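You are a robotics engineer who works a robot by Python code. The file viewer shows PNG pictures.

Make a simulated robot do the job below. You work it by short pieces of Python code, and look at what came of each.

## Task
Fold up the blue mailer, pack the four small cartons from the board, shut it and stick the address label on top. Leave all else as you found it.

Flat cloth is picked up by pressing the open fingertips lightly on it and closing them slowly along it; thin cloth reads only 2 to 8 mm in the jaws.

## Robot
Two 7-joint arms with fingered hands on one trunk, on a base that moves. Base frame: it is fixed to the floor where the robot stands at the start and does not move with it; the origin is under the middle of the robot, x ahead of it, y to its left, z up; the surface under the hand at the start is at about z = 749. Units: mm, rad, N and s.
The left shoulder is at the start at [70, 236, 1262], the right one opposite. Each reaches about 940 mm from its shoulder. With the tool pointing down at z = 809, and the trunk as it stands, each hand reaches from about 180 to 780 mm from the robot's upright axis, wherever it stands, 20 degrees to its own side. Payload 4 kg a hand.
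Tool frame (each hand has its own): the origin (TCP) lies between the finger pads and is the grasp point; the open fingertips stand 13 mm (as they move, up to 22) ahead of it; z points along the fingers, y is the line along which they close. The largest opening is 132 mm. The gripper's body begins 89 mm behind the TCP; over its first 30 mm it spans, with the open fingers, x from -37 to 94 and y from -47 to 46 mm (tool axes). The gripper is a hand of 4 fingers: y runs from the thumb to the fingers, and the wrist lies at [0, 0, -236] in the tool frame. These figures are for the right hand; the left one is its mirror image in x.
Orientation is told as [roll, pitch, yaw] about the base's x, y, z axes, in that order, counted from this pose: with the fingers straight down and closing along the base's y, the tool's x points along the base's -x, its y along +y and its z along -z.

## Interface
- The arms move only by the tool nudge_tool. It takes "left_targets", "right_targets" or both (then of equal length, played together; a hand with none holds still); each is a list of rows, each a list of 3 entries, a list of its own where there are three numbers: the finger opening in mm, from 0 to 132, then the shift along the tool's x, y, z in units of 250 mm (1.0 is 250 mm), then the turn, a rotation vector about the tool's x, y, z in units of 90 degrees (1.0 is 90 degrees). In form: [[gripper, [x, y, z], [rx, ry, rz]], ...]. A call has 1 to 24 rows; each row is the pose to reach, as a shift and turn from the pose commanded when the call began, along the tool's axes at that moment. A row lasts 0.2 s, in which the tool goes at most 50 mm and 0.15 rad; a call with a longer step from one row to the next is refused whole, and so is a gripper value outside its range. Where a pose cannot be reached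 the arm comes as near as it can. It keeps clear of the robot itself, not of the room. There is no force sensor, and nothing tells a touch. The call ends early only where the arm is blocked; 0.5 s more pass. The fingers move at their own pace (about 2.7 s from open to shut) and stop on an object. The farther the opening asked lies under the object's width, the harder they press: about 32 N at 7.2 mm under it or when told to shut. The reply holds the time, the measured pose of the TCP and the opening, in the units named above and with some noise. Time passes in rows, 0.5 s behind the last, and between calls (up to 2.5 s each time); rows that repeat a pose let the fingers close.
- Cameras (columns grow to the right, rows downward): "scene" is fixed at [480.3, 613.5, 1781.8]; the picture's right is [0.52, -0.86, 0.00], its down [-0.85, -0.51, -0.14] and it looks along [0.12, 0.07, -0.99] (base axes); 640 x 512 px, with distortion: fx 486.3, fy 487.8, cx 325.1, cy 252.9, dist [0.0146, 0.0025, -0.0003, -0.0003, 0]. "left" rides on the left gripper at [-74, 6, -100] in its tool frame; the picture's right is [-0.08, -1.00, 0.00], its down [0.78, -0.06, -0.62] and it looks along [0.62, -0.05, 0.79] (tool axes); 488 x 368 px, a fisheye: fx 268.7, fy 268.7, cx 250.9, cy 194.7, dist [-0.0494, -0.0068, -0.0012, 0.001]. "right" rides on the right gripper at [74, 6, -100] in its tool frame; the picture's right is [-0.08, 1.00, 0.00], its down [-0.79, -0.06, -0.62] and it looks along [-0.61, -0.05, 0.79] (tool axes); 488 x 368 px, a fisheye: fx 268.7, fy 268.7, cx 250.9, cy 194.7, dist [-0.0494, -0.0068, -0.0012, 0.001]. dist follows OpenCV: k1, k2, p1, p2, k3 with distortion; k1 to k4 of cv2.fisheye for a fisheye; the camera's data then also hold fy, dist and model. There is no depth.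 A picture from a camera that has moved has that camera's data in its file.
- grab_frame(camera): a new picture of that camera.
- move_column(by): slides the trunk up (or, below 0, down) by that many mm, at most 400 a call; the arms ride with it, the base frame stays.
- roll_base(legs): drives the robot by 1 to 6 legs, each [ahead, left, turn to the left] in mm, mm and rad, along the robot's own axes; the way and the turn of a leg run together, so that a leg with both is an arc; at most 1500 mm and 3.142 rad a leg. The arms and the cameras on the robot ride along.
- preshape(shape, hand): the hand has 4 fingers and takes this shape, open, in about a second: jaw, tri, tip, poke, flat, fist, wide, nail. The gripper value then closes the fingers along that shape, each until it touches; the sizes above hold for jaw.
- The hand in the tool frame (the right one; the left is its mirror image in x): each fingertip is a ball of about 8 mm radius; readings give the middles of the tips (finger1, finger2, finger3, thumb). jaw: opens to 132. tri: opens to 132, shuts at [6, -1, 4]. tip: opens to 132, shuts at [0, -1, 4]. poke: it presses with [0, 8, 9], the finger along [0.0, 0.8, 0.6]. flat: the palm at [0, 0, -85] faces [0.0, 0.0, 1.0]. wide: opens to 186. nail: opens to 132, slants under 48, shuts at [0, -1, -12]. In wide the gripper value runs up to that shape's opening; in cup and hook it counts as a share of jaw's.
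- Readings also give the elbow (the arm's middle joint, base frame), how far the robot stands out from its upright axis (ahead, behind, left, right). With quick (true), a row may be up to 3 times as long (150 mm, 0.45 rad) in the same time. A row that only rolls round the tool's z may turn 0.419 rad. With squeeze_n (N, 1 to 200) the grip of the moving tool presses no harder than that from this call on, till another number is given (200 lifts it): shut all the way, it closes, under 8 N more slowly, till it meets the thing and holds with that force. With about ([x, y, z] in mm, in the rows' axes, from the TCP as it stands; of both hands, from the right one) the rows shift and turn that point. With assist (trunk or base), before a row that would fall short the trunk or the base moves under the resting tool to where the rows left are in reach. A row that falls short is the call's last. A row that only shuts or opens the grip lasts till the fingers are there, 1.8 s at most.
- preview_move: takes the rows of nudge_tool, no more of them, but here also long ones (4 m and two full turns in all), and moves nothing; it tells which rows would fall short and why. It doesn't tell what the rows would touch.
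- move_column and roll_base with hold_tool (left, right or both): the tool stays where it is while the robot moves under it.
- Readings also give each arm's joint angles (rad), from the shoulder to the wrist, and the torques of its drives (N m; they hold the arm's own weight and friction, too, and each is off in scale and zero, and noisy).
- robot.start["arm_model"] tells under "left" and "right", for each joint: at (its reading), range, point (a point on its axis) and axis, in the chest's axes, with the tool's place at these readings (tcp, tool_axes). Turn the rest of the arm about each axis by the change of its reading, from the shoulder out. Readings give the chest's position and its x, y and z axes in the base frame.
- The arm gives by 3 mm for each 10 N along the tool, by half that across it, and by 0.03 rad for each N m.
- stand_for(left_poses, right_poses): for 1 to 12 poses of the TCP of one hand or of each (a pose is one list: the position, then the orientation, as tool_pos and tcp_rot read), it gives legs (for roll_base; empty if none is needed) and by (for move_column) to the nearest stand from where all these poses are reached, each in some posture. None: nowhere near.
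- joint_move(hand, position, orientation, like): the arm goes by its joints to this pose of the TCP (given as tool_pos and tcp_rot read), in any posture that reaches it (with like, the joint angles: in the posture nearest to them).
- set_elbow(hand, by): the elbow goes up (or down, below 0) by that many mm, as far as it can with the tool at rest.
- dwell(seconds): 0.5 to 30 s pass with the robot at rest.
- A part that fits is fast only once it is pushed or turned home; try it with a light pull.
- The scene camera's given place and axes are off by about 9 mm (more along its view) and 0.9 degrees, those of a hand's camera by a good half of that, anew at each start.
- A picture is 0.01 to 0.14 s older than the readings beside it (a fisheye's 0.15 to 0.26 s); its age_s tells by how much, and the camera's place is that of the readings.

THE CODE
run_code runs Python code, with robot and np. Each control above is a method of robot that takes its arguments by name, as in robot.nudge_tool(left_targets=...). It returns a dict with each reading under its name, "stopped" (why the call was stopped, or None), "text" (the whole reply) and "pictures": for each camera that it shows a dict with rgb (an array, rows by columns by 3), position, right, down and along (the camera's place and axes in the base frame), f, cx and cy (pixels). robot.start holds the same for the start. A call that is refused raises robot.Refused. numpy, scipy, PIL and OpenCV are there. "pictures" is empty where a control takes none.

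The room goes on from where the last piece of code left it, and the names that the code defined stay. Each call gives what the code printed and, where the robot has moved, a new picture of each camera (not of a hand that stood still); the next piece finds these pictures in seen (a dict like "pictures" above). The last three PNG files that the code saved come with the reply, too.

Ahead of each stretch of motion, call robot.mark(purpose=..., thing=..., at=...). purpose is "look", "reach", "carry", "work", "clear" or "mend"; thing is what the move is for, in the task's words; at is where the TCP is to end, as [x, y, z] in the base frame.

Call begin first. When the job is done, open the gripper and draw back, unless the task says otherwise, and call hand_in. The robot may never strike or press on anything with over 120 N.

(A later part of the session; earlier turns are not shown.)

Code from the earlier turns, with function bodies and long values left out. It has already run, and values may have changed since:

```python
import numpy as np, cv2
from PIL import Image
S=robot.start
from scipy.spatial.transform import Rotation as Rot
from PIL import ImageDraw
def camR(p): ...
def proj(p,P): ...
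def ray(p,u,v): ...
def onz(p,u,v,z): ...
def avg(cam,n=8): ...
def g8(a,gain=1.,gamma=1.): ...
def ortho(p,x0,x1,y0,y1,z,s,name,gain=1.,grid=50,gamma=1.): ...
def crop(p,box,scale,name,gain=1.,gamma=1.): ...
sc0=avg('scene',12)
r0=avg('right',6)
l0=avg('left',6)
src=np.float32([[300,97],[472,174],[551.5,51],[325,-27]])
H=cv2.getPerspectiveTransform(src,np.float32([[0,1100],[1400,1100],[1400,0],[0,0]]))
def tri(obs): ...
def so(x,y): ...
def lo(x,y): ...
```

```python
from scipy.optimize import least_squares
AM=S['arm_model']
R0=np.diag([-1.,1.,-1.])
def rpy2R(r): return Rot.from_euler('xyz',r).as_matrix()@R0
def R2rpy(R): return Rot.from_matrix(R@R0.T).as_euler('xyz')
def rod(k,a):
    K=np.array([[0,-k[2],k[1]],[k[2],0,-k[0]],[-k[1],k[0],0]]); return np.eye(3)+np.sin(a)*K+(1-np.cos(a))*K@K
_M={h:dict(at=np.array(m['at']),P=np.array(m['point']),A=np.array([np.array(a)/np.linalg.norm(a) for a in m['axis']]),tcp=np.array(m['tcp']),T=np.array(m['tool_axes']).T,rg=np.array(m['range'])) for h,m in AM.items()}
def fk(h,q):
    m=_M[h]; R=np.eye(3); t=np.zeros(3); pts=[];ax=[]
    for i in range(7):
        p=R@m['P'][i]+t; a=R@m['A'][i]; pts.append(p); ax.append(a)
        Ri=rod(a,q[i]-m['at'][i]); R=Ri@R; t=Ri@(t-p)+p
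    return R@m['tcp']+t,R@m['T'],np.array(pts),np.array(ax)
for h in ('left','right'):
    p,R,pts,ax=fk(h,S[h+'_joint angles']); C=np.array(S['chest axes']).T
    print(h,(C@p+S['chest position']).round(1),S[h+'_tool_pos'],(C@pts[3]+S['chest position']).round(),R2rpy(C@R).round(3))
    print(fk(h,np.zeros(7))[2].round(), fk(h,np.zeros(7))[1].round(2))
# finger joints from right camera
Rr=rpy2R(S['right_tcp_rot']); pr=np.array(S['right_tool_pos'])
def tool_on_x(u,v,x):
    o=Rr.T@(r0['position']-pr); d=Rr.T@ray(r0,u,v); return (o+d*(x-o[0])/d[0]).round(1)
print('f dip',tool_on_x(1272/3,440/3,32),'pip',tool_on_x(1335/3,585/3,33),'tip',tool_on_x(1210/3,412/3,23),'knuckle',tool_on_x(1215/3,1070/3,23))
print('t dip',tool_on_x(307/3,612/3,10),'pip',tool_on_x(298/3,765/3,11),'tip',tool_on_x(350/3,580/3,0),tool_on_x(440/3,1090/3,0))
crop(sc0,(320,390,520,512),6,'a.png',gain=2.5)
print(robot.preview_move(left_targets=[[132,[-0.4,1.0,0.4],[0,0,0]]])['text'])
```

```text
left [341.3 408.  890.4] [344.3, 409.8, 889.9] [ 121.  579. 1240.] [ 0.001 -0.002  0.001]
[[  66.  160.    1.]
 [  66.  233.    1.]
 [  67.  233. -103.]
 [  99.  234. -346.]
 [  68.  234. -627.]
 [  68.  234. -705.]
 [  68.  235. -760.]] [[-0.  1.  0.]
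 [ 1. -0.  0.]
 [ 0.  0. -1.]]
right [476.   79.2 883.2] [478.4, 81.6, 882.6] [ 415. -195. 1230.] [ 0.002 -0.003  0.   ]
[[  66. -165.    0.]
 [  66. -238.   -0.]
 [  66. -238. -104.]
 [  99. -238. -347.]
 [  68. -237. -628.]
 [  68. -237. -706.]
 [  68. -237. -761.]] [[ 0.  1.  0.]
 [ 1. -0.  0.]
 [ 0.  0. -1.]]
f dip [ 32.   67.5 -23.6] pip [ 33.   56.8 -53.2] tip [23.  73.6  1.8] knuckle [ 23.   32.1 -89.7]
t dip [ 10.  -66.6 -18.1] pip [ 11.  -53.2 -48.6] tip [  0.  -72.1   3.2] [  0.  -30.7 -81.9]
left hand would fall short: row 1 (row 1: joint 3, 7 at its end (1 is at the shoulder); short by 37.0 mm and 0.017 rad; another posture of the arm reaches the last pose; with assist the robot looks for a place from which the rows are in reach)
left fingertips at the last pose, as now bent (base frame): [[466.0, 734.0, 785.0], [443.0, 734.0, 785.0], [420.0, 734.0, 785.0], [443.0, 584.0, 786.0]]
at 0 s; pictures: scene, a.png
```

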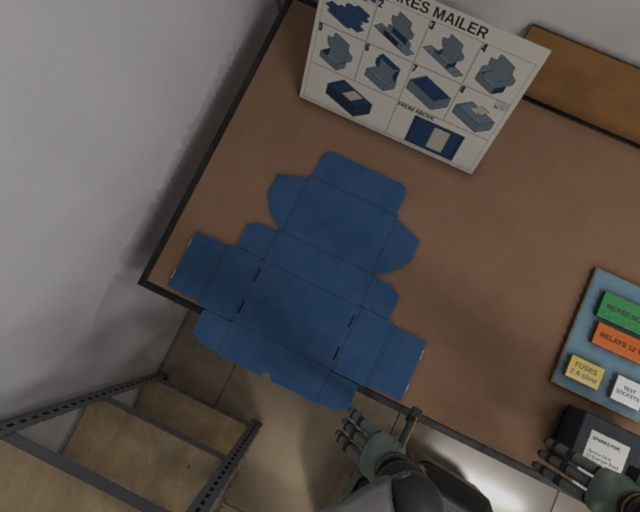

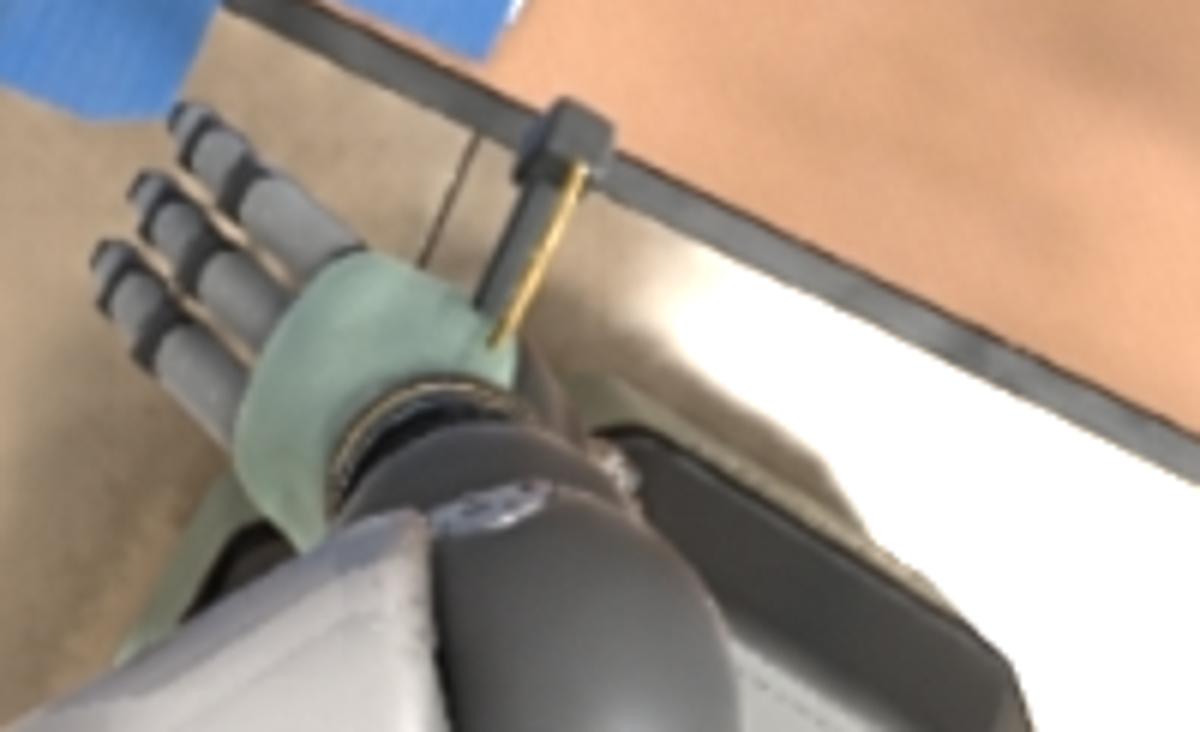

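```python
def unit(v): v=np.array(v,float); return v/np.linalg.norm(v)
def ori(z,y):
    z=unit(z); y=np.array(y,float); y=unit(y-z*(y@z)); return np.stack([np.cross(y,z),y,z],1)
def Rz(a): return rod(np.array([0,0,1.]),a)
def ik(h,p,R,q0,it=60,margin=0.02,qn=None):
    m=_M[h]; q=np.array(q0,float); lo,hi=m['rg'][:,0]+margin,m['rg'][:,1]-margin
    for k in range(it):
        pp,RR,pts,ax=fk(h,q)
        e=np.r_[(p-pp)/300,Rot.from_matrix(R@RR.T).as_rotvec()]
        if np.linalg.norm(e)<5e-4: break
        J=np.r_[np.cross(ax,pp-pts).T/300,ax.T]; free=np.ones(7)
        for _ in range(3):
            Jf=J*free; dq=Jf.T@np.linalg.solve(Jf@Jf.T+1e-3*np.eye(6),e)
            bad=((q<=lo+1e-6)&(dq<0))|((q>=hi-1e-6)&(dq>0))
            if not bad.any(): break
            free[bad]=0
        dq*=min(1,0.4/max(np.abs(dq).max(),1e-9)); q=np.clip(q+dq,lo,hi)
    return q,np.linalg.norm(e)
rng=np.random.default_rng(0)
def sols(h,P,R,stand,n=14):
    x,y,hd,cz=stand; C=Rz(hd); c=np.array([x,y,cz])
    p=C.T@(P-c); Rl=C.T@R; out=[]; m=_M[h]
    for i in range(n):
        q0=rng.uniform([-0.3,-0.2,-2,0.3,-1.4,-1.5,-2.8],[2,1.6,2,2.2,1.4,1.5,2.8])
        q,e=ik(h,p,Rl,q0,it=40)
        if e<1e-3: out.append((q,C@fk(h,q)[2][3]+c))
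    return out
# work in table frame (v,u,z)
def tilt(a,b): return unit([np.tan(np.radians(a)),np.tan(np.radians(b)),-1])
def poses(vc,uc):
    c=np.array([vc,uc,750.]); L=[]
    for h,s in (('right',1),('left',-1)):
        L+= [(h,'vert side',c+[0,-125*s,20],ori(tilt(0,0),[0,s,0])),
             (h,'side start',c+[0,-300*s,10],ori(tilt(0,35*s),[0,s,0])),
             (h,'hold',c+[0,-40*s,5],ori(tilt(0,20*s),[0,s,0])),
             (h,'ear',c+[80,-160*s,40],ori(tilt(0,55*s),[0,s,0])),
             (h,'front',c+[-150,-40*s,0],ori(tilt(45,30*s),[0,s,0]))]
    L+=[('right','nail',c+[295,-100,5],ori(tilt(0,5),[0,1,0])),('right','nail lid',c+[230,-165,5],ori(tilt(0,5),[0,1,0]))]
    return L
for stand in [(60,220,0,1260),(60,220,0,1400)]:
    print(stand)
    for h,nm,P,R in poses(520,390):
        ss=sols(h,P,R,stand)
        if ss:
            E=np.array([s[1] for s in ss]); Q=np.array([s[0] for s in ss])
            print(' ',h,nm,len(ss),'elbow',E.min(0).round(),E.max(0).round(),'q',Q[np.argmin(E[:,2])].round(2))
        else: print(' ',h,nm,'none')
```

```text
(60, 220, 0, 1260)
  right vert side 5 elbow [237.  -2. 937.] [ 470.   62. 1277.] q [ 0.25 -0.15 -0.65  1.55  0.13 -1.85 -1.03]
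  right side start 8 elbow [ 200. -259.  934.] [ 464.   82. 1244.] q [ 0.13 -0.31  0.23  1.72  0.71 -1.99 -2.43]
  right hold 6 elbow [ 377.  -23. 1018.] [ 463.   -3. 1168.] q [ 0.76  0.04 -1.04  1.27 -1.33 -0.7   0.79]
  right ear 10 elbow [ 325. -178.  981.] [ 459.   65. 1199.] q [ 0.53  0.22 -0.35  1.12 -1.4  -0.26  0.08]
  right front 9 elbow [-93. -60. 920.] [ 409.  128. 1101.] q [ 0.2   0.21 -1.73  1.82  1.16 -0.87 -1.14]
  left vert side 12 elbow [179. 349. 916.] [ 457.  713. 1306.] q [ 0.06 -0.04  0.22  1.86 -0.15 -1.91 -1.65]
  left side start 9 elbow [ 293.  728. 1132.] [ 304.  751. 1221.] q [ 0.85  0.99 -1.07  0.73 -1.45  0.42 -0.42]
  left hold 9 elbow [193. 347. 919.] [ 467.  715. 1277.] q [ 0.1  -0.04  0.04  1.75  0.84 -1.99 -2.39]
  left ear 8 elbow [ 348.  587. 1107.] [ 409.  708. 1179.] q [ 0.99  0.34  0.66  0.1   1.38 -1.99  2.7 ]
  left front 12 elbow [-91. 345. 969.] [ 220.  774. 1134.] q [-0.57 -0.38  0.78  2.15 -1.34 -0.55 -1.26]
  right nail none
  right nail lid none
(60, 220, 0, 1400)
  right vert side 10 elbow [ 229.   25. 1077.] [ 440.  126. 1298.] q [ 0.24 -0.17 -0.6   1.16  0.02 -1.46 -0.97]
  right side start 7 elbow [ 231. -210. 1079.] [ 379.   90. 1244.] q [ 0.25  0.22 -0.05  1.05 -1.33 -0.7  -0.36]
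  right hold 4 elbow [ 214.   24. 1091.] [ 426.  116. 1235.] q [ 0.18 -0.37 -0.26  1.03 -0.07 -1.2  -1.18]
  right ear 6 elbow [ 336.  -92. 1122.] [ 410.    4. 1206.] q [ 0.57 -0.12  0.65  0.39 -1.   -1.06 -1.16]
  right front 7 elbow [ -34.  -41. 1052.] [ 179.  122. 1124.] q [-0.05  0.14 -1.4   1.36  0.72 -0.45 -0.93]
  left vert side 13 elbow [ 174.  347. 1056.] [ 457.  673. 1322.] q [ 0.05  0.04  0.22  1.46 -0.52 -1.51 -1.28]
  left side start 11 elbow [ 307.  604. 1149.] [ 334.  645. 1197.] q [ 0.59  0.37  1.05  0.44 -0.02 -1.57 -2.51]
  left hold 11 elbow [ 206.  361. 1066.] [ 454.  666. 1292.] q [ 0.16 -0.22  0.6   1.33 -0.7  -1.53 -1.43]
  left ear none
  left front 9 elbow [ -33.  353. 1089.] [ 158.  720. 1180.] q [-0.43 -0.36  0.82  1.62 -1.12 -0.47 -1.75]
  right nail none
  right nail lid none
at 0 s; pictures: none, as the robot has not moved
```

```python
def ortho2(p,org,ang,a0,a1,b0,b1,z,s,name,gain=1.,grid=20,lines=None):
    xs=a1-(np.arange(int((a1-a0)*s))+.5)/s; ys=b1-(np.arange(int((b1-b0)*s))+.5)/s
    A,B=np.meshgrid(xs,ys,indexing='ij'); c,sn=np.cos(ang),np.sin(ang)
    X=org[0]+c*A-sn*B; Y=org[1]+sn*A+c*B
    uv=proj(p,np.stack([X.ravel(),Y.ravel(),np.full(X.size,z)],1)).astype(np.float32)
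    im=cv2.remap(p['rgb'].astype(np.float32),uv[:,0].reshape(X.shape),uv[:,1].reshape(X.shape),cv2.INTER_CUBIC)
    if name:
        I=Image.fromarray(g8(im,gain)); D=ImageDraw.Draw(I)
        if grid:
            for x in range(int(np.ceil(a0/grid)*grid),int(a1)+1,grid):
                D.text((2,(a1-x)*s-5),str(x),fill=(255,255,0))
                for y in range(int(np.ceil(b0/grid)*grid),int(b1)+1,grid):
                    a,b=(b1-y)*s,(a1-x)*s; D.line([a-1,b,a+1,b],fill=(255,255,0)); D.line([a,b-1,a,b+1],fill=(255,255,0))
            for y in range(int(np.ceil(b0/grid)*grid),int(b1)+1,grid): D.text(((b1-y)*s-8,2),str(y),fill=(255,255,0))
        I.save(name)
    return im,xs,ys
org0=(467.6,677.0); ang0=np.radians(5.35)
im,xs,ys=ortho2(sc0,org0,ang0,-170,370,-300,300,751,2.4,'a.png',gain=2)
g=im[...,2]
from scipy.ndimage import gaussian_filter1d as gf
from scipy.signal import find_peaks
def prof_a(b0,b1):
    m=(ys>b0)&(ys<b1); f=g[:,m].mean(1); d=gf(f,2.5,order=2); pk,_=find_peaks(d,height=0.08); return xs[pk].round(1)
def prof_b(a0,a1):
    m=(xs>a0)&(xs<a1); f=g[m].mean(0); d=gf(f,2.5,order=2); pk,_=find_peaks(d,height=0.08); return ys[pk].round(1)
print(prof_a(40,90),prof_a(-90,-40))
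for r in [(-18,18),(25,50),(-50,-25),(90,130),(-130,-90),(190,260)]: print(r,prof_b(*r))
for nm,a,b in [('label far-left',(592.5,428.75),(745/3,702/3)),('label far-right',(630.2,448),(497/3,728/3)),('disp far-left',(586,413),(828/3,742/3)),('yellow fl',(572.5,354.2),(920/3,797/3)),('yellow fr',(605,370),(768/3,808/3)),('white fl',(619,374.5),(703/3,818/3)),('orange nl',(592.5,342.5),(878/3,843/3)),('green fl',(606,291.5),(895/3,942/3)),('board nl',(552,380.5),(958/3,650/3)),('board fl',(597,267.5),(943/3,945/3))]:
    X,e=tri([(sc0,a),(r0,b)]); print(nm,X.round(1),e)
```

```text
[ 356.5  283.1  144.4   70.2  -71.5 -149. ] [ 356.5  283.5  144.8   70.2  -71.5 -144.  -149.8]
(-18, 18) [ 274.8  199.   192.3  118.1 -117.3 -191.5 -198.1 -273.5]
(25, 50) [ 276.9  269.8  199.   192.3  111.5 -110.2 -117.7 -191.  -198.5 -268.5
 -275.2]
(-50, -25) [ 276.5  269.8  199.   191.9  111.5 -110.2 -117.7 -191.5 -198.1 -269.
 -275.2]
(90, 130) [ 184.   114.8 -114.  -183.5]
(-130, -90) [ 206.   183.1  113.1 -114.4 -183.1 -192.3 -278.1]
(190, 260) [ 176.9  106.5 -106.  -174. ]
label far-left [577.4  74.1 814.5] [array([2.1, 0.3]), array([ 2.9, -2.5])]
label far-right [581.8  -2.4 817.6] [array([3.4, 1.7]), array([ 5.2, -2.6])]
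disp far-left [596.7  98.4 815.7] [array([1.9, 0.2]), array([ 2.5, -2.3])]
yellow fl [693.5 144.4 767. ] [array([3.6, 0.1]), array([ 3.6, -3.4])]
yellow fr [698.1  75.  765.7] [array([2.7, 0.5]), array([ 2.8, -2.1])]
white fl [704.9  45.5 764.7] [array([3.1, 0.8]), array([ 3.3, -2.3])]
orange nl [733.1 124.1 767.2] [array([1.4, 0.1]), array([ 1.3, -1.2])]
green fl [842.5 142.9 767.5] [array([3.7, 0.3]), array([ 2.9, -2.3])]
board nl [625.1 153.6 749.6] [array([ 0.6, -0.1]), array([ 0.6, -0.8])]
board fl [882.3 177.4 755.1] [array([2.9, 0.1]), array([ 2.1, -1.8])]
at 0 s; pictures: a.png
```

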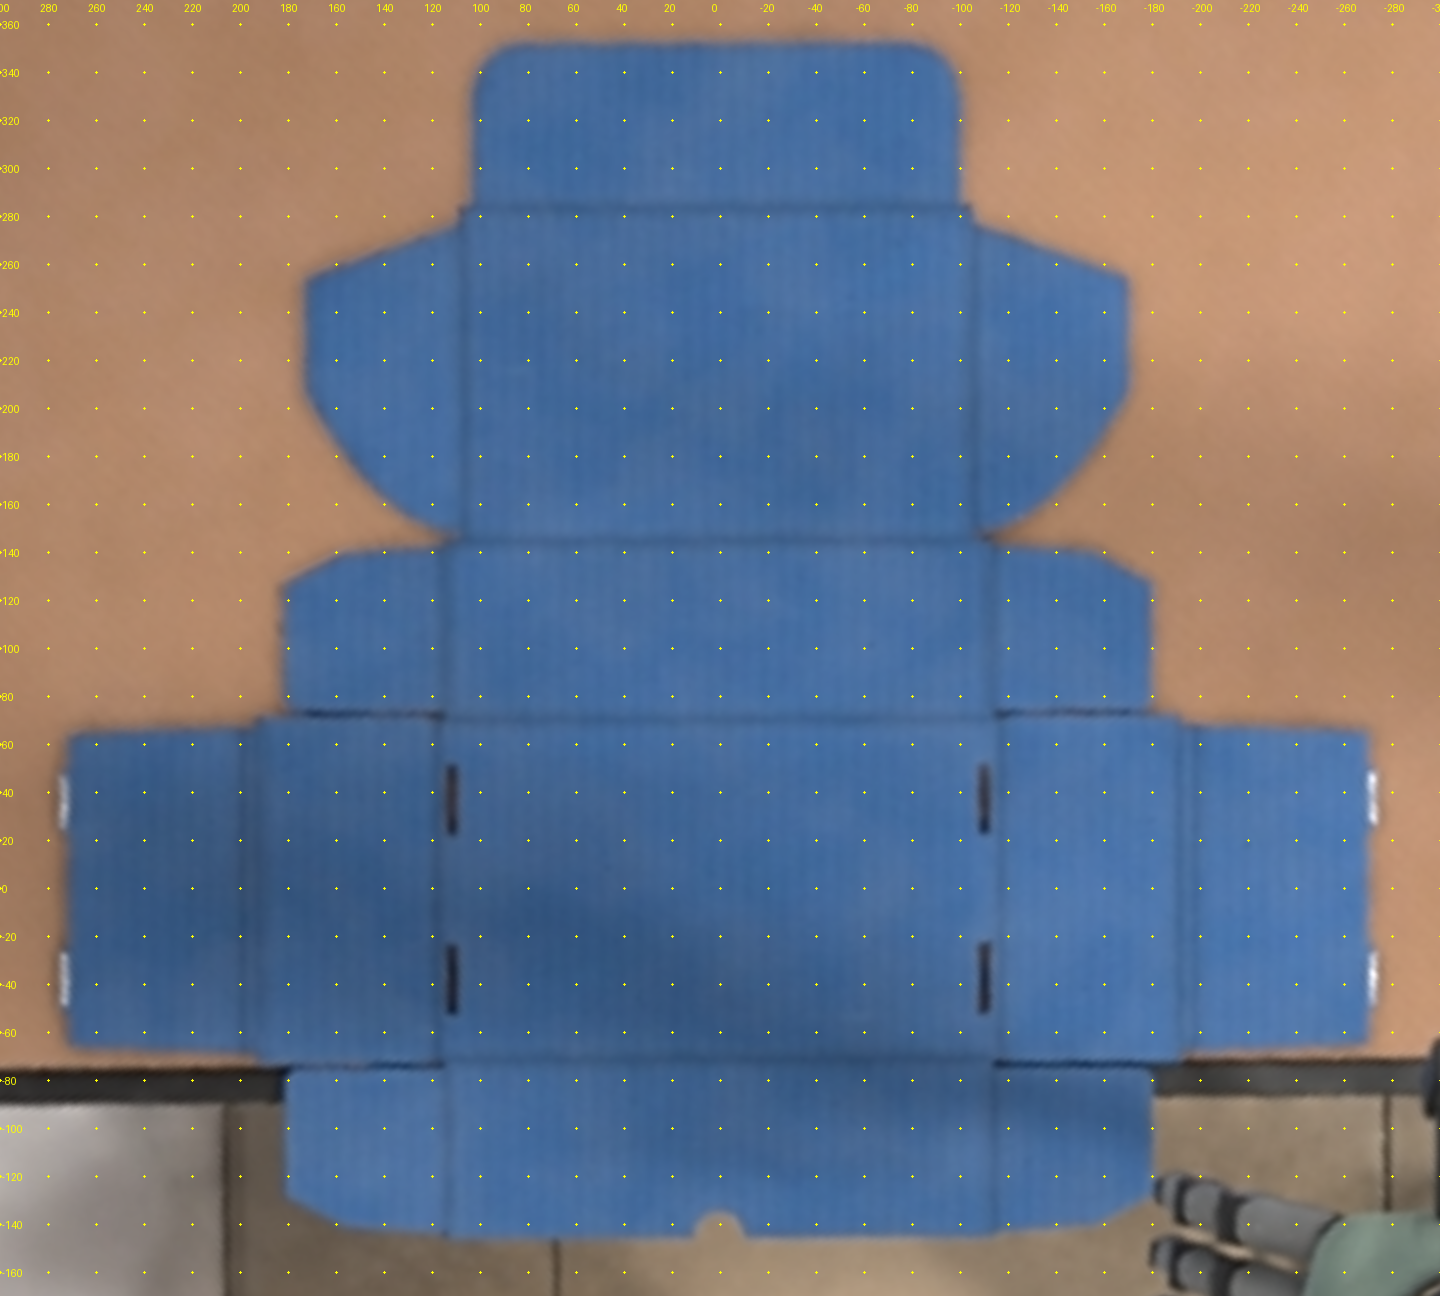

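```python
from scipy.spatial.transform import Slerp
TH=np.radians(5.68); RT=Rz(TH)
last=S
cmd={h:[np.array(S[h+'_tool_pos']),rpy2R(S[h+'_tcp_rot']),132.] for h in ('left','right')}
def meas(h,r=None):
    r=r or last; return np.array(r[h+'_tool_pos']),rpy2R(r[h+'_tcp_rot'])
def sync(h,n=4):
    rs=[robot.grab_frame(camera='scene') for i in range(n)]
    rs=[r for r in rs if h+'_tool_pos' in r] or [last]
    cmd[h][0]=np.mean([r[h+'_tool_pos'] for r in rs],0); cmd[h][1]=Rot.from_matrix([rpy2R(r[h+'_tcp_rot']) for r in rs]).mean().as_matrix()
r=robot.grab_frame(camera='scene'); print(r.keys(), r['text'])
def cost(h,q):
    m=_M[h]; mid=m['rg'].mean(1); hw=(m['rg'][:,1]-m['rg'][:,0])/2
    return (((q-mid)/hw)**4).sum()
def best(h,P,R,stand,n=30,k=3):
    ss=sols(h,P,R,stand,n); ss.sort(key=lambda s:cost(h,s[0])); return ss[:k]
stand=(110,250,0,1350)
c0=RT.T@np.array([*org0,750.]); print('blank in table frame',c0)
cw=np.array([c0[0]-35,385,750.])
def show(h,nm,P,R,st=stand):
    ss=sols(h,P,R,st,30); ss.sort(key=lambda s:cost(h,s[0]))
    print(h,nm,len(ss))
    for q,e in ss[:2]: print('    ',q.round(2),e.round(),round(cost(h,q),2))
def dirn(yaw,slope):
    y,s=np.radians(yaw),np.radians(slope); return np.array([np.cos(y)*np.cos(s),np.sin(y)*np.cos(s),-np.sin(s)])
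show('left','drag0',c0+[112,0,12],ori([0,0,-1],[0,-1,0]))
show('left','drag1',cw+[112,0,12],ori([0,0,-1],[0,-1,0]))
show('left','hold',cw+[0,120,12],ori([0,0,-1],[0,-1,0]))
show('left','ear',cw+[0,165,35],ori(dirn(-90,40),[1,0,0]))
Rf=ori(dirn(45,20),[0,0,1])
show('right','front0',cw+[-120,-30,-10]-Rf[:,1]*74,Rf)
show('right','front0 closed',cw+[-120,-30,-10],Rf)
Rf=ori(dirn(45,50),[0,0,1])
show('right','front1',cw+[-40,-30,160]-Rf[:,1]*74,Rf)
show('right','back0',cw+[220,-100,15],ori(dirn(80,28),[1,0,0]))
show('right','back1',cw+[130,-100,55],ori(dirn(80,28),[1,0,0]))
show('right','ear',cw+[0,-165,35],ori(dirn(90,40),[1,0,0]))
show('right','side',cw+[0,-125,25],ori([0,0,-1],[0,1,0]))
```

```text
dict_keys(['stopped', 'text', 'taken', 'pictures']) taken
blank in table frame [532.30848481 627.39655482 750.        ]
left drag0 25
     [ 1.08  0.77 -1.65  1.12 -1.04 -0.13  0.33] [ 415.  702. 1222.] 0.42
     [ 0.91  0.76 -1.31  1.07 -1.15 -0.29  0.19] [ 398.  700. 1192.] 0.45
left drag1 18
     [ 1.14  0.41 -1.79  1.32 -1.09 -0.29  0.88] [ 473.  595. 1207.] 0.59
     [ 1.18  0.4  -1.86  1.33 -1.05 -0.24  0.92] [ 479.  592. 1217.] 0.6
left hold 18
     [ 0.95  0.87 -1.67  1.76 -1.05 -0.48  0.78] [ 377.  728. 1206.] 0.48
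     [ 0.9   0.87 -1.59  1.76 -1.08 -0.5   0.76] [ 369.  729. 1197.] 0.48
left ear 13
     [ 0.59  1.1  -1.32  1.33 -0.75  0.64  1.68] [ 286.  779. 1203.] 0.25
     [ 0.45  1.06 -1.07  1.3  -0.92  0.58  1.57] [ 275.  773. 1184.] 0.27
right front0 21
     [-0.25  0.23 -1.13  1.15  0.41  0.38  0.16] [ 105.  -40. 1013.] 0.25
     [-0.26  0.23 -1.1   1.15  0.38  0.39  0.13] [ 101.  -38. 1013.] 0.26
right front0 closed 21
     [-0.21  0.34 -1.25  1.46  0.49  0.13  0.15] [ 116.  -75. 1018.] 0.22
     [-0.25  0.33 -1.18  1.46  0.43  0.15  0.11] [ 104.  -72. 1019.] 0.22
right front1 22
     [ 0.02  0.5  -1.28  2.16  0.42 -1.04  0.15] [ 191. -127. 1030.] 0.46
     [-0.07  0.47 -1.2   2.16  0.41 -1.03  0.07] [ 167. -117. 1026.] 0.46
right back0 17
     [ 0.84  0.12 -1.47  0.42 -0.48  0.74  1.94] [ 440.    2. 1122.] 0.71
     [ 0.86  0.17 -1.65  0.53 -0.26  0.75  2.18] [ 439.  -15. 1123.] 0.74
right back1 21
     [ 0.51  0.44 -0.97  1.2  -0.71  0.21  1.79] [ 352. -112. 1075.] 0.24
     [ 0.54  0.46 -1.05  1.21 -0.66  0.24  1.84] [ 358. -117. 1081.] 0.24
right ear 11
     [ 0.42  0.71 -1.09  1.61 -0.75  0.03  1.91] [ 304. -194. 1099.] 0.28
     [ 0.32  0.67 -0.93  1.59 -0.85 -0.02  1.84] [ 287. -183. 1083.] 0.29
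right side 15
     [ 0.04 -0.01 -0.71  1.63  0.17 -1.68 -1.04] [ 216.   37. 1004.] 0.84
     [ 1.11  0.14 -1.84  1.5  -1.2  -0.43  1.35] [ 485.   -5. 1188.] 0.93
at 0 s; pictures: none, as the robot has not moved
```

```python
HS=('left','right')
log=[]
def rep(r,short=False):
    global last
    last=r
    print('t',r['time_s'],'stopped',r['stopped'])
    known=('time_s','left_','right_','trunk travel','robot x','stands out','chest','pictures')
    for ln in r['text'].split('\n'):
        if ln.strip() and not ln.startswith(known): print('  >>',ln)
    for h in HS:
        p,R=meas(h,r); e=Rot.from_matrix(R@cmd[h][1].T).as_rotvec()
        print(' ',h,'pos',p,'err',(p-cmd[h][0]).round(1),'rot err',e.round(3),'w',r[h+'_width'],'elbow',np.round(r[h+'_elbow']),'q',np.round(r[h+'_joint angles'],2))
def interp(A,B,n):
    sl=Slerp([0,1],Rot.from_matrix([A[1],B[1]]))
    return [(A[0]+(B[0]-A[0])*t,sl(t).as_matrix(),A[2]+(B[2]-A[2])*t) for t in np.arange(1,n+1)/n]
def plan(L=None,R=None,step=40,ang=0.135):
    W={h:w for h,w in (('left',L),('right',R)) if w is not None}
    cur={h:tuple(cmd[h]) for h in W}; out={h:[] for h in W}
    for i in range(max(len(w) for w in W.values())):
        nx={}; n=1; st=step[i] if hasattr(step,'__len__') else step
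        for h,w in W.items():
            t=w[i] if i<len(w) and w[i] is not None else cur[h]
            t=(np.array(t[0],float) if t[0] is not None else cur[h][0], t[1] if t[1] is not None else cur[h][1], t[2] if t[2] is not None else cur[h][2])
            nx[h]=t
            n=max(n,int(np.ceil(np.linalg.norm(t[0]-cur[h][0])/st-1e-6)),int(np.ceil(Rot.from_matrix(t[1]@cur[h][1].T).magnitude()/ang-1e-6)))
        for h in W: out[h]+=interp(cur[h],nx[h],n); cur[h]=nx[h]
    return out
def torows(h,seq,ref=None):
    p0,Rr=(ref or cmd[h])[:2]
    return [[float(np.clip(w,0,186)),(Rr.T@(p-p0)/250).tolist(),(Rot.from_matrix(Rr.T@R).as_rotvec()/(np.pi/2)).tolist()] for p,R,w in seq]
def pv(pl):
    n=len(next(iter(pl.values()))); idx=sorted(set(np.linspace(0,n-1,min(n,24)).round().astype(int)))
    print(n,'rows;',robot.preview_move(**{h+'_targets':torows(h,[s[i] for i in idx]) for h,s in pl.items()})['text'])
def run(pl,**kw):
    n=len(next(iter(pl.values()))); k=int(np.ceil(n/24)); sz=int(np.ceil(n/k))
    for i in range(0,n,sz):
        r=robot.nudge_tool(**{h+'_targets':torows(h,s[i:i+sz]) for h,s in pl.items()},**kw)
        for h,s in pl.items(): cmd[h]=list(s[i:i+sz][-1])
        log.append(r)
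        if r['stopped'] or i+sz>=n: rep(r)
        if r['stopped']: break
    return r
def resync(r,hs=HS):
    global last
    last=r
    for h in hs: cmd[h][0],cmd[h][1]=meas(h,r)
robot.mark(purpose='reach',thing='blue mailer',at=[568,687,765])
r=robot.move_column(by=90); resync(r); rep(r)
# targets as they stand before the base rolls (robot-relative = table frame minus stand)
st0=np.array([110,250,0.])
RL=ori([0,0,-1],[0,-1,0])
pL=c0+[112-3,-6,0]-st0; pL[2]=880
Rf0=ori(dirn(45,20),[0,0,1])
pR=cw+[-150,-60,-40]-Rf0[:,1]*74-st0
print(pL,pR)
Rmid=Slerp([0,1],Rot.from_matrix([cmd['right'][1],Rf0]))(0.55).as_matrix()
pl=plan(L=[((cmd['left'][0]+pL)/2,Rz(np.pi/2)@R0,132),(pL,RL,132)],R=[([330,40,880],Rmid,132),(pR,Rf0,132)],step=45,ang=0.14)
pv(pl)
```

```text
t 1.8 stopped None
  left pos [344.3 410.7 979.1] err [0. 0. 0.] rot err [0. 0. 0.] w 131.9 elbow [ 121.  580. 1330.] q [ 0.95  1.5  -1.13  2.24 -1.46 -0.14 -2.42]
  right pos [478.4  81.2 972.1] err [0. 0. 0.] rot err [0. 0. 0.] w 131.8 elbow [ 412. -195. 1319.] q [ 1.5  -0.03 -1.67  1.41 -1.46 -0.06  1.44]
[531.30848481 371.39655482 880.        ] [219.41197238  57.10348756 640.46274606]
24 rows; left hand would fall short: row 24 (row 24: joint 3, 7 at its end (1 is at the shoulder); short by 4.0 mm and 2.443 rad; another posture of the arm reaches the last pose; with assist the robot looks for a place from which the rows are in reach)
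left fingertips at the last pose, as now bent (base frame): [[507.0, 297.0, 876.0], [530.0, 297.0, 876.0], [553.0, 297.0, 876.0], [530.0, 447.0, 878.0]]
right fingertips at the last pose, as now bent (base frame): [[224.0, 94.0, 708.0], [240.0, 78.0, 708.0], [256.0, 62.0, 708.0], [204.0, 42.0, 568.0]]
at 2 s; pictures: scene, right, left
```

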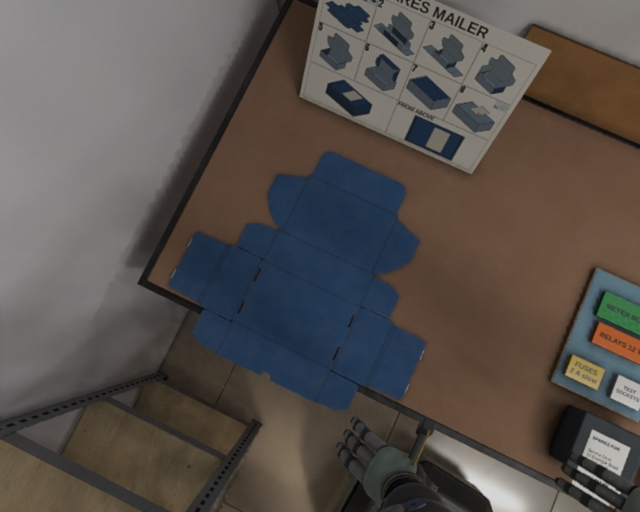

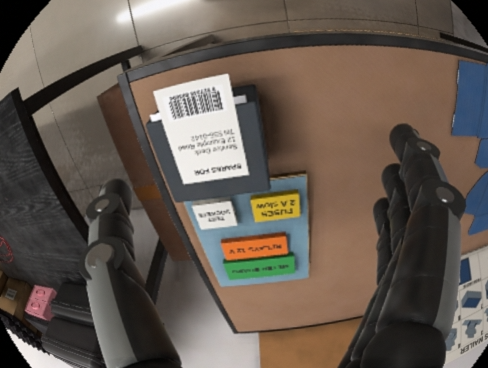

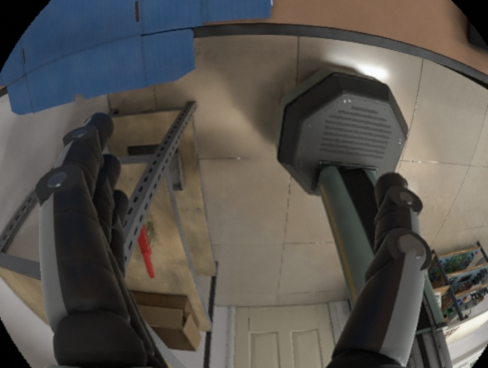

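```python
r1=avg('right',5); l1=avg('left',5); sc1=avg('scene',8); st1=last
RL1=Rz(np.radians(172))@R0
pl=plan(L=[((cmd['left'][0]+pL)/2,Rz(np.radians(86))@R0,132),(pL,RL1,132)],R=[([330,40,880],Rmid,132),(pR,Rf0,132)],step=45,ang=0.14)
pv(pl)
```

```text
22 rows; every row is in reach
left fingertips at the last pose, as now bent (base frame): [[497.0, 301.0, 876.0], [520.0, 298.0, 876.0], [543.0, 295.0, 876.0], [541.0, 446.0, 878.0]]
right fingertips at the last pose, as now bent (base frame): [[224.0, 94.0, 708.0], [240.0, 78.0, 708.0], [256.0, 62.0, 708.0], [204.0, 42.0, 568.0]]
at 2 s; pictures: scene
```

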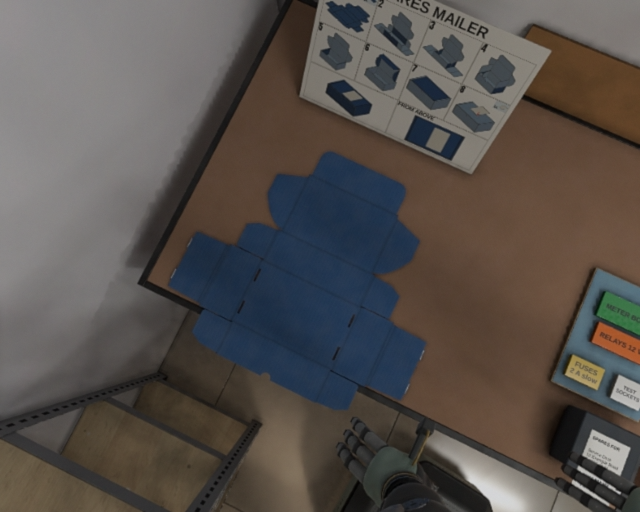

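```python
r=run(pl)
l2=avg('left',5); sc2=avg('scene',6); st2=last
```

```text
t 7.4 stopped None
  >> left joints allow a turn about the tool's z of: [3.491, -2.618]
  >> right joints allow a turn about the tool's z of: [3.84, -4.189]
  left pos [530.3 371.  880.6] err [-1.  -0.4  0.6] rot err [0.003 0.001 0.003] w 131.9 elbow [ 287.  497. 1268.] q [ 1.19  0.93 -1.48  1.45 -1.33 -0.2   0.35]
  right pos [219.2  56.4 641.2] err [-0.2 -0.7  0.7] rot err [-0.001  0.003  0.002] w 131.8 elbow [  67. -259. 1005.] q [ 0.03  0.15 -2.    0.73  1.12  0.11  0.9 ]
at 7 s; pictures: scene, right, left
```

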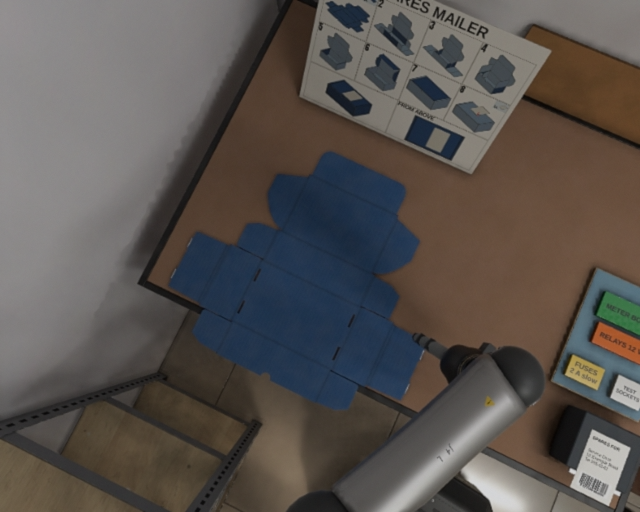

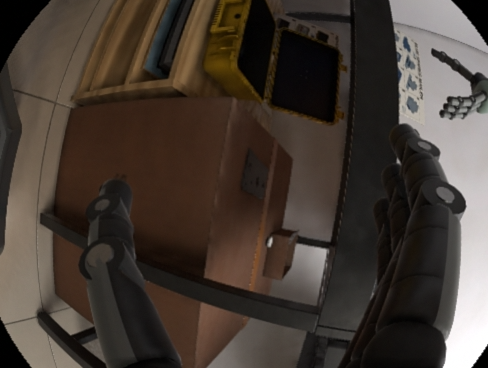

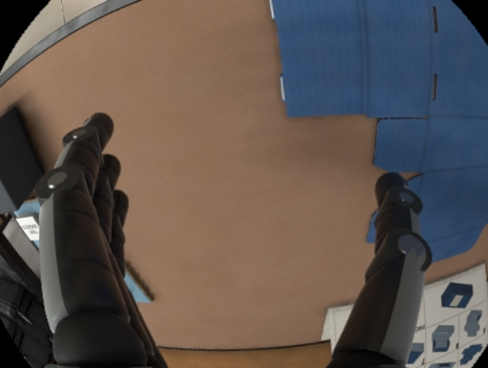

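```python
r2=avg('right',5)
crop(r2,(0,0,488,368),3,'a.png',gain=1.8)
def tf(P): return (RT.T@np.array(P)).round(1)
for uv in [(70,107),(55,215),(76,98),(104,8),(42,218),(21,130),(12,85),(10,175)]: print(uv,tf(onz(r2,*uv,0)))
def onplane(p,u,v,n,d):
    r=ray(p,u,v); n=np.array(n); return p['position']+r*(d-n@p['position'])/(n@r)
for uv in [(393,60),(348,100),(345,150),(213,65),(235,20),(222,100),(130,60)]: print(uv,tf(onplane(r2,*uv,RT[:,0],442)))
```

```text
(70, 107) [479.  184.7   0. ]
(55, 215) [ 486.2 -115.8    0. ]
(76, 98) [491.6 214.6   0. ]
(104, 8) [461.5 519.1   0. ]
(42, 218) [ 439.1 -123.6    0. ]
(21, 130) [332.   94.4   0. ]
(12, 85) [263.3 194.9   0. ]
(10, 175) [319.5 -16.9   0. ]
(393, 60) [442.  247.6 745.7]
(348, 100) [442.  171.3 680.9]
(345, 150) [442.  102.6 682.5]
(213, 65) [442.  220.3 473.1]
(235, 20) [442.  313.9 492.6]
(222, 100) [442.  158.3 502. ]
(130, 60) [442.  258.8 267.7]
at 7 s; pictures: a.png
```

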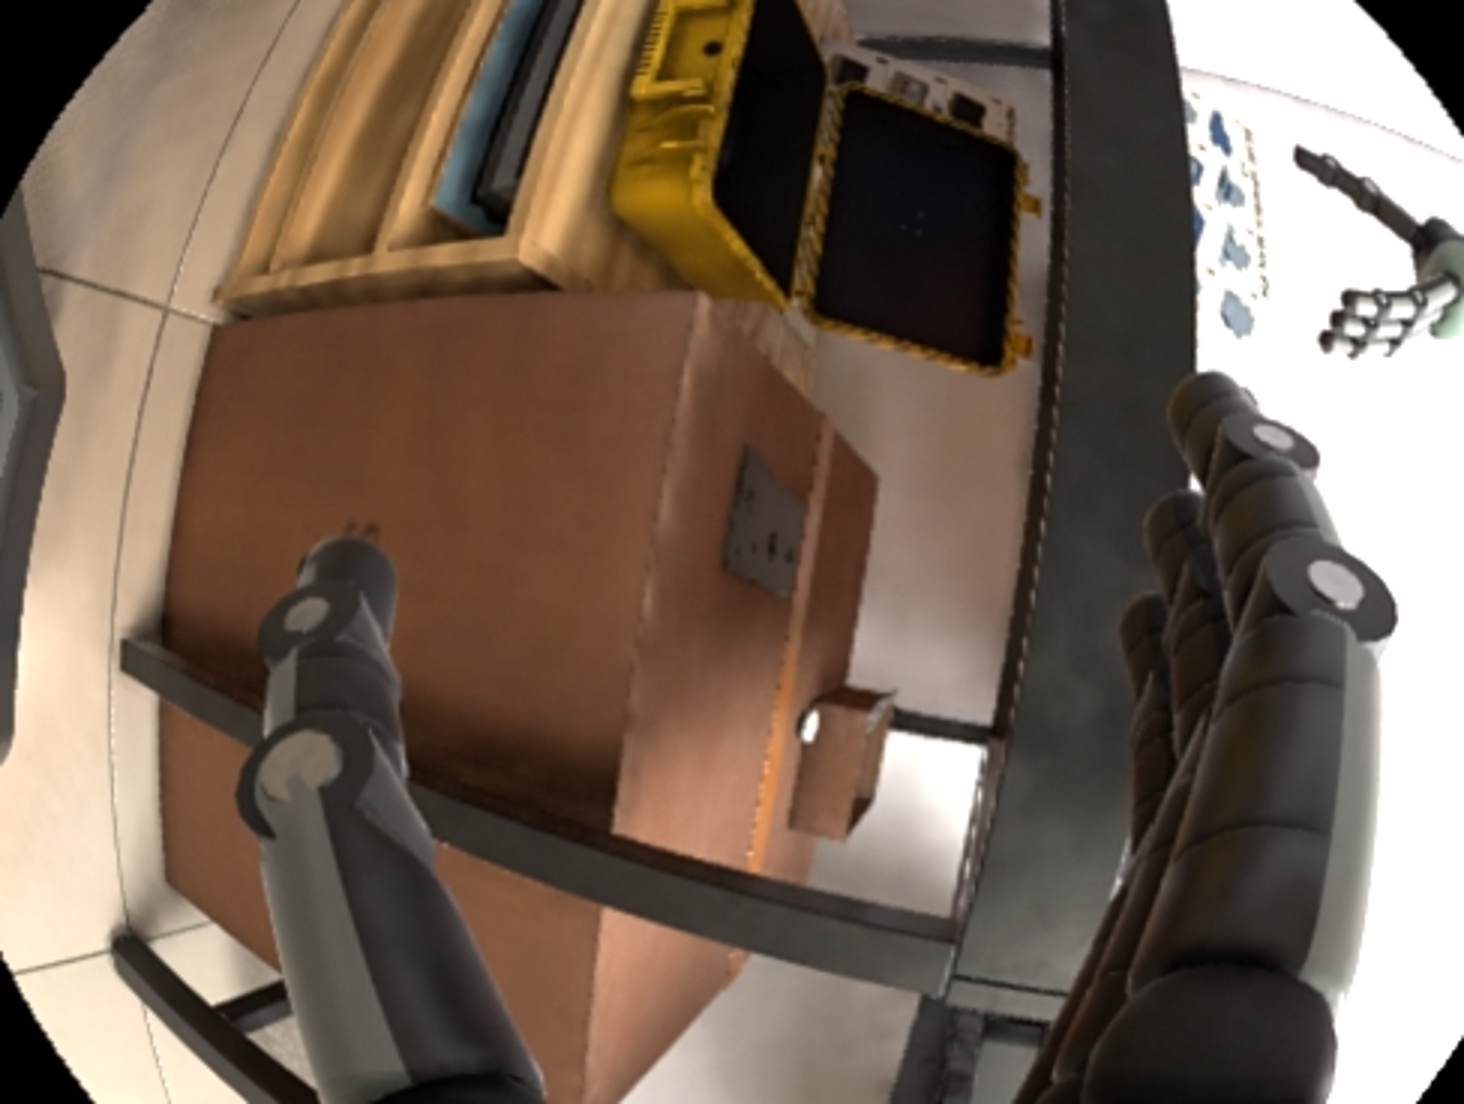

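```python
r=robot.roll_base(legs=[[90,257,float(TH)]]); resync(r); rep(r); print(r['robot x, y, heading'],r['chest position'],r['chest axes'])
l3=avg('left',6); r3=avg('right',5); sc3=avg('scene',6); st3=last
```

```text
t 9.9 stopped None
  left pos [566.4 684.  881.1] err [0. 0. 0.] rot err [0. 0. 0.] w 131.9 elbow [ 313.  783. 1268.] q [ 1.19  0.93 -1.48  1.45 -1.33 -0.2   0.35]
  right pos [288.6 339.4 640.1] err [0. 0. 0.] rot err [0. 0. 0.] w 131.8 elbow [ 170.   10. 1003.] q [ 0.03  0.15 -2.    0.73  1.12  0.11  0.9 ]
[74.9, 265.6, 0.105] [80.6, 262.8, 1352.5] [[0.995, 0.1003, -0.0021], [-0.1003, 0.995, -0.0014], [0.002, 0.0016, 1.0]]
at 10 s; pictures: scene, right, left
```

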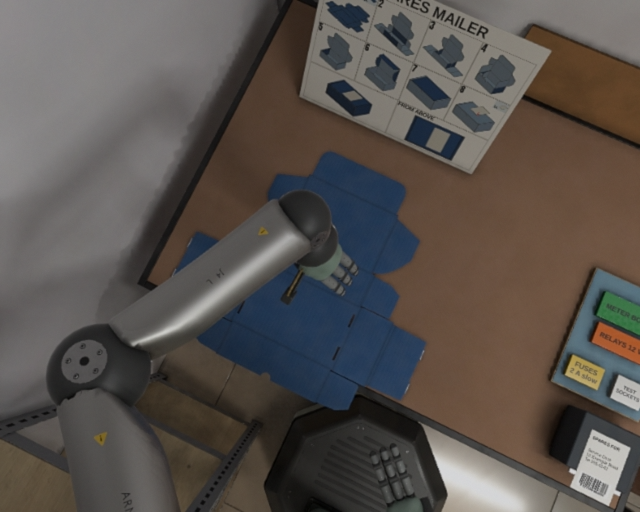

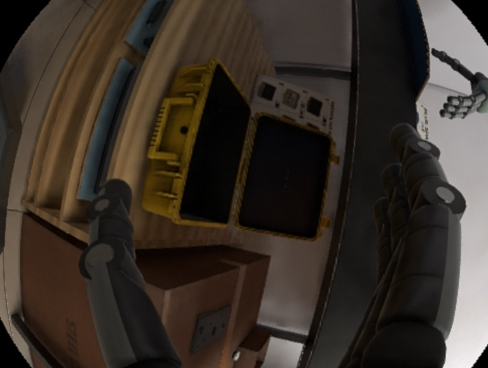

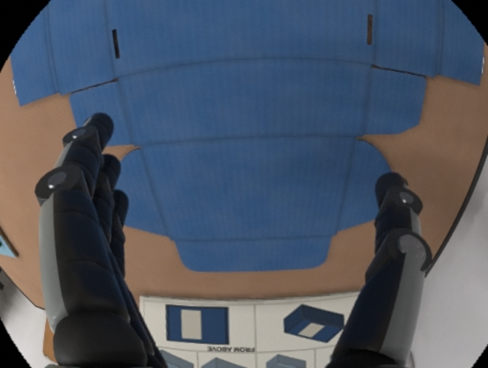

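```python
feats=[]
for s in (1,-1):
    for a,b in [(37,111),(-38,111),(65,270),(-66,270),(70,192),(-73,192),(70,116),(-72,116),(126,181),(-129,181),(144.6,112),(255,171),(283,105),(346,95),(-145,114),(37,272),(-38,272)]:
        feats.append((a,b*s))
feats.append((-138,0))
def B2W(a,b,z,org=org0,ang=ang0): return np.array([org[0]+np.cos(ang)*a-np.sin(ang)*b,org[1]+np.sin(ang)*a+np.cos(ang)*b,z])
def patch(p,a,b,hw,s=2):
    im,_,_=ortho2(p,org0,ang0,a-hw,a+hw,b-hw,b+hw,751,s,None)
    im=np.maximum(im,1); L=np.log(im+5)
    f=np.dstack([L[...,2]-L[...,0],2*L[...,2]]).astype(np.float32)
    f=cv2.GaussianBlur(f,(0,0),2.0)-cv2.GaussianBlur(f,(0,0),9)
    return f,im
views={'l0':l0,'l1':l1,'l2':l2,'l3':l3,'r1':r1,'r0':r0}
obs=[]
for nm,p in views.items():
    for k,(a,b) in enumerate(feats):
        uv=proj(p,B2W(a,b,751))[0]
        if not(8<uv[0]<480 and 8<uv[1]<360) or np.hypot(uv[0]-251,uv[1]-195)>275: continue
        t,_=patch(sc0,a,b,17); f,im=patch(p,a,b,33)
        m=cv2.matchTemplate(f,t,cv2.TM_CCOEFF_NORMED); _,mx,_,loc=cv2.minMaxLoc(m)
        da=-(loc[1]-32)/2; db=-(loc[0]-32)/2
        if mx>0.72 and max(abs(da),abs(db))<15:
            obs.append((nm,k,proj(p,B2W(a+da,b+db,751))[0])); print(nm,(a,b),round(mx,2),da,db)
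```

```text
l0 (-73, -192) 0.88 -4.5 -5.0
l0 (-72, -116) 0.94 -3.5 -4.5
l1 (-38, 111) 0.89 -2.0 -1.5
l1 (-72, 116) 0.89 -2.0 -1.5
l1 (-66, -270) 0.92 -6.0 -6.5
l1 (-73, -192) 0.91 -5.5 -5.0
l1 (-72, -116) 0.95 -4.5 -4.0
l1 (-145, -114) 0.9 -5.5 -3.5
l1 (-138, 0) 0.86 -4.0 -1.0
l2 (37, -111) 0.92 -10.0 -4.0
l2 (-38, -111) 0.87 -10.0 -3.0
l2 (65, -270) 0.92 -10.5 -7.5
l2 (70, -192) 0.86 -9.5 -5.5
l2 (70, -116) 0.82 -9.0 -5.0
l2 (126, -181) 0.8 -9.5 -6.5
l2 (144.6, -112) 0.88 -7.5 -6.0
l2 (37, -272) 0.91 -11.0 -7.5
l3 (37, 111) 0.92 -8.5 -4.0
l3 (65, 270) 0.74 -6.0 -3.5
l3 (70, 192) 0.91 -7.0 -2.5
l3 (70, 116) 0.87 -8.0 -4.0
l3 (126, 181) 0.93 -6.5 -3.0
l3 (144.6, 112) 0.9 -6.5 -5.0
l3 (283, 105) 0.95 -4.0 -7.5
l3 (346, 95) 0.96 -4.0 -8.0
l3 (37, -111) 0.93 -11.0 -9.0
l3 (65, -270) 0.94 -12.0 -12.5
l3 (70, -192) 0.93 -11.0 -10.5
l3 (70, -116) 0.87 -10.5 -9.0
l3 (144.6, -112) 0.92 -9.0 -10.0
l3 (283, -105) 0.95 -6.5 -11.0
l3 (346, -95) 0.95 -5.5 -12.5
l3 (37, -272) 0.94 -13.0 -13.0
r1 (65, -270) 0.87 -2.5 -7.5
r1 (-66, -270) 0.87 -5.0 -6.0
r1 (126, -181) 0.77 -0.5 -8.0
r1 (283, -105) 0.77 1.0 -12.0
r1 (346, -95) 0.77 0.0 -11.5
r1 (37, -272) 0.87 -2.0 -8.5
r1 (-38, -272) 0.9 -3.5 -7.0
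at 10 s; pictures: none, as the robot has not moved
```

```python
def ballcirc(p,C,r=8,n=40):
    d=C-p['position']; D=np.linalg.norm(d); d=d/D; e1=unit(np.cross(d,[0.3,0.2,1])); e2=np.cross(d,e1)
    t=np.linspace(0,2*np.pi,n); k=r/D
    return proj(p,p['position']+D*(np.sqrt(1-k*k)*d+k*(np.outer(np.cos(t),e1)+np.outer(np.sin(t),e2))))
def tipsW(st,h):
    p,R=meas(h,st); return p+np.array(st[h+'_fingertips'])@R.T
def tile(items,name,cols=4):
    w=max(i.width for i in items); h=max(i.height for i in items); n=len(items)
    I=Image.new('RGB',(w*min(cols,n),h*((n+cols-1)//cols)))
    for k,i in enumerate(items): I.paste(i,(w*(k%cols),h*(k//cols)))
    I.save(name)
def zoom(p,c,hw,sc,gain=1.5,curves=()):
    x0,y0=int(round(c[0]))-hw,int(round(c[1]))-hw
    I=Image.fromarray(g8(p['rgb'].astype(float),gain,0.8)).crop((x0,y0,x0+2*hw,y0+2*hw)).resize((2*hw*sc,2*hw*sc),Image.BICUBIC); D=ImageDraw.Draw(I)
    for cv in curves:
        for u,v in cv: D.ellipse([(u-x0+.5)*sc-1,(v-y0+.5)*sc-1,(u-x0+.5)*sc+1,(v-y0+.5)*sc+1],fill=(255,0,0))
    return I
it=[]
for p,st,h in ((l2,st2,'left'),(r0,S,'right')):
    T=tipsW(st,h)
    for C in T: it.append(zoom(p,proj(p,C)[0],22,8,curves=[ballcirc(p,C)]))
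tile(it,'a.png')
it=[]
for p,st,h in ((sc0,S,'left'),(sc1,st1,'left'),(sc0,S,'right'),(sc2,st2,'left'),(sc3,st3,'left'),(sc3,st3,'right')):
    T=tipsW(st,h); c=proj(p,T[3 if p is sc2 else 1])[0]; it.append(zoom(p,c,24,9,gain=2,curves=[ballcirc(p,C,n=20) for C in T]))
tile(it,'b.png',3)
```

```text
at 10 s; pictures: a.png, b.png
```

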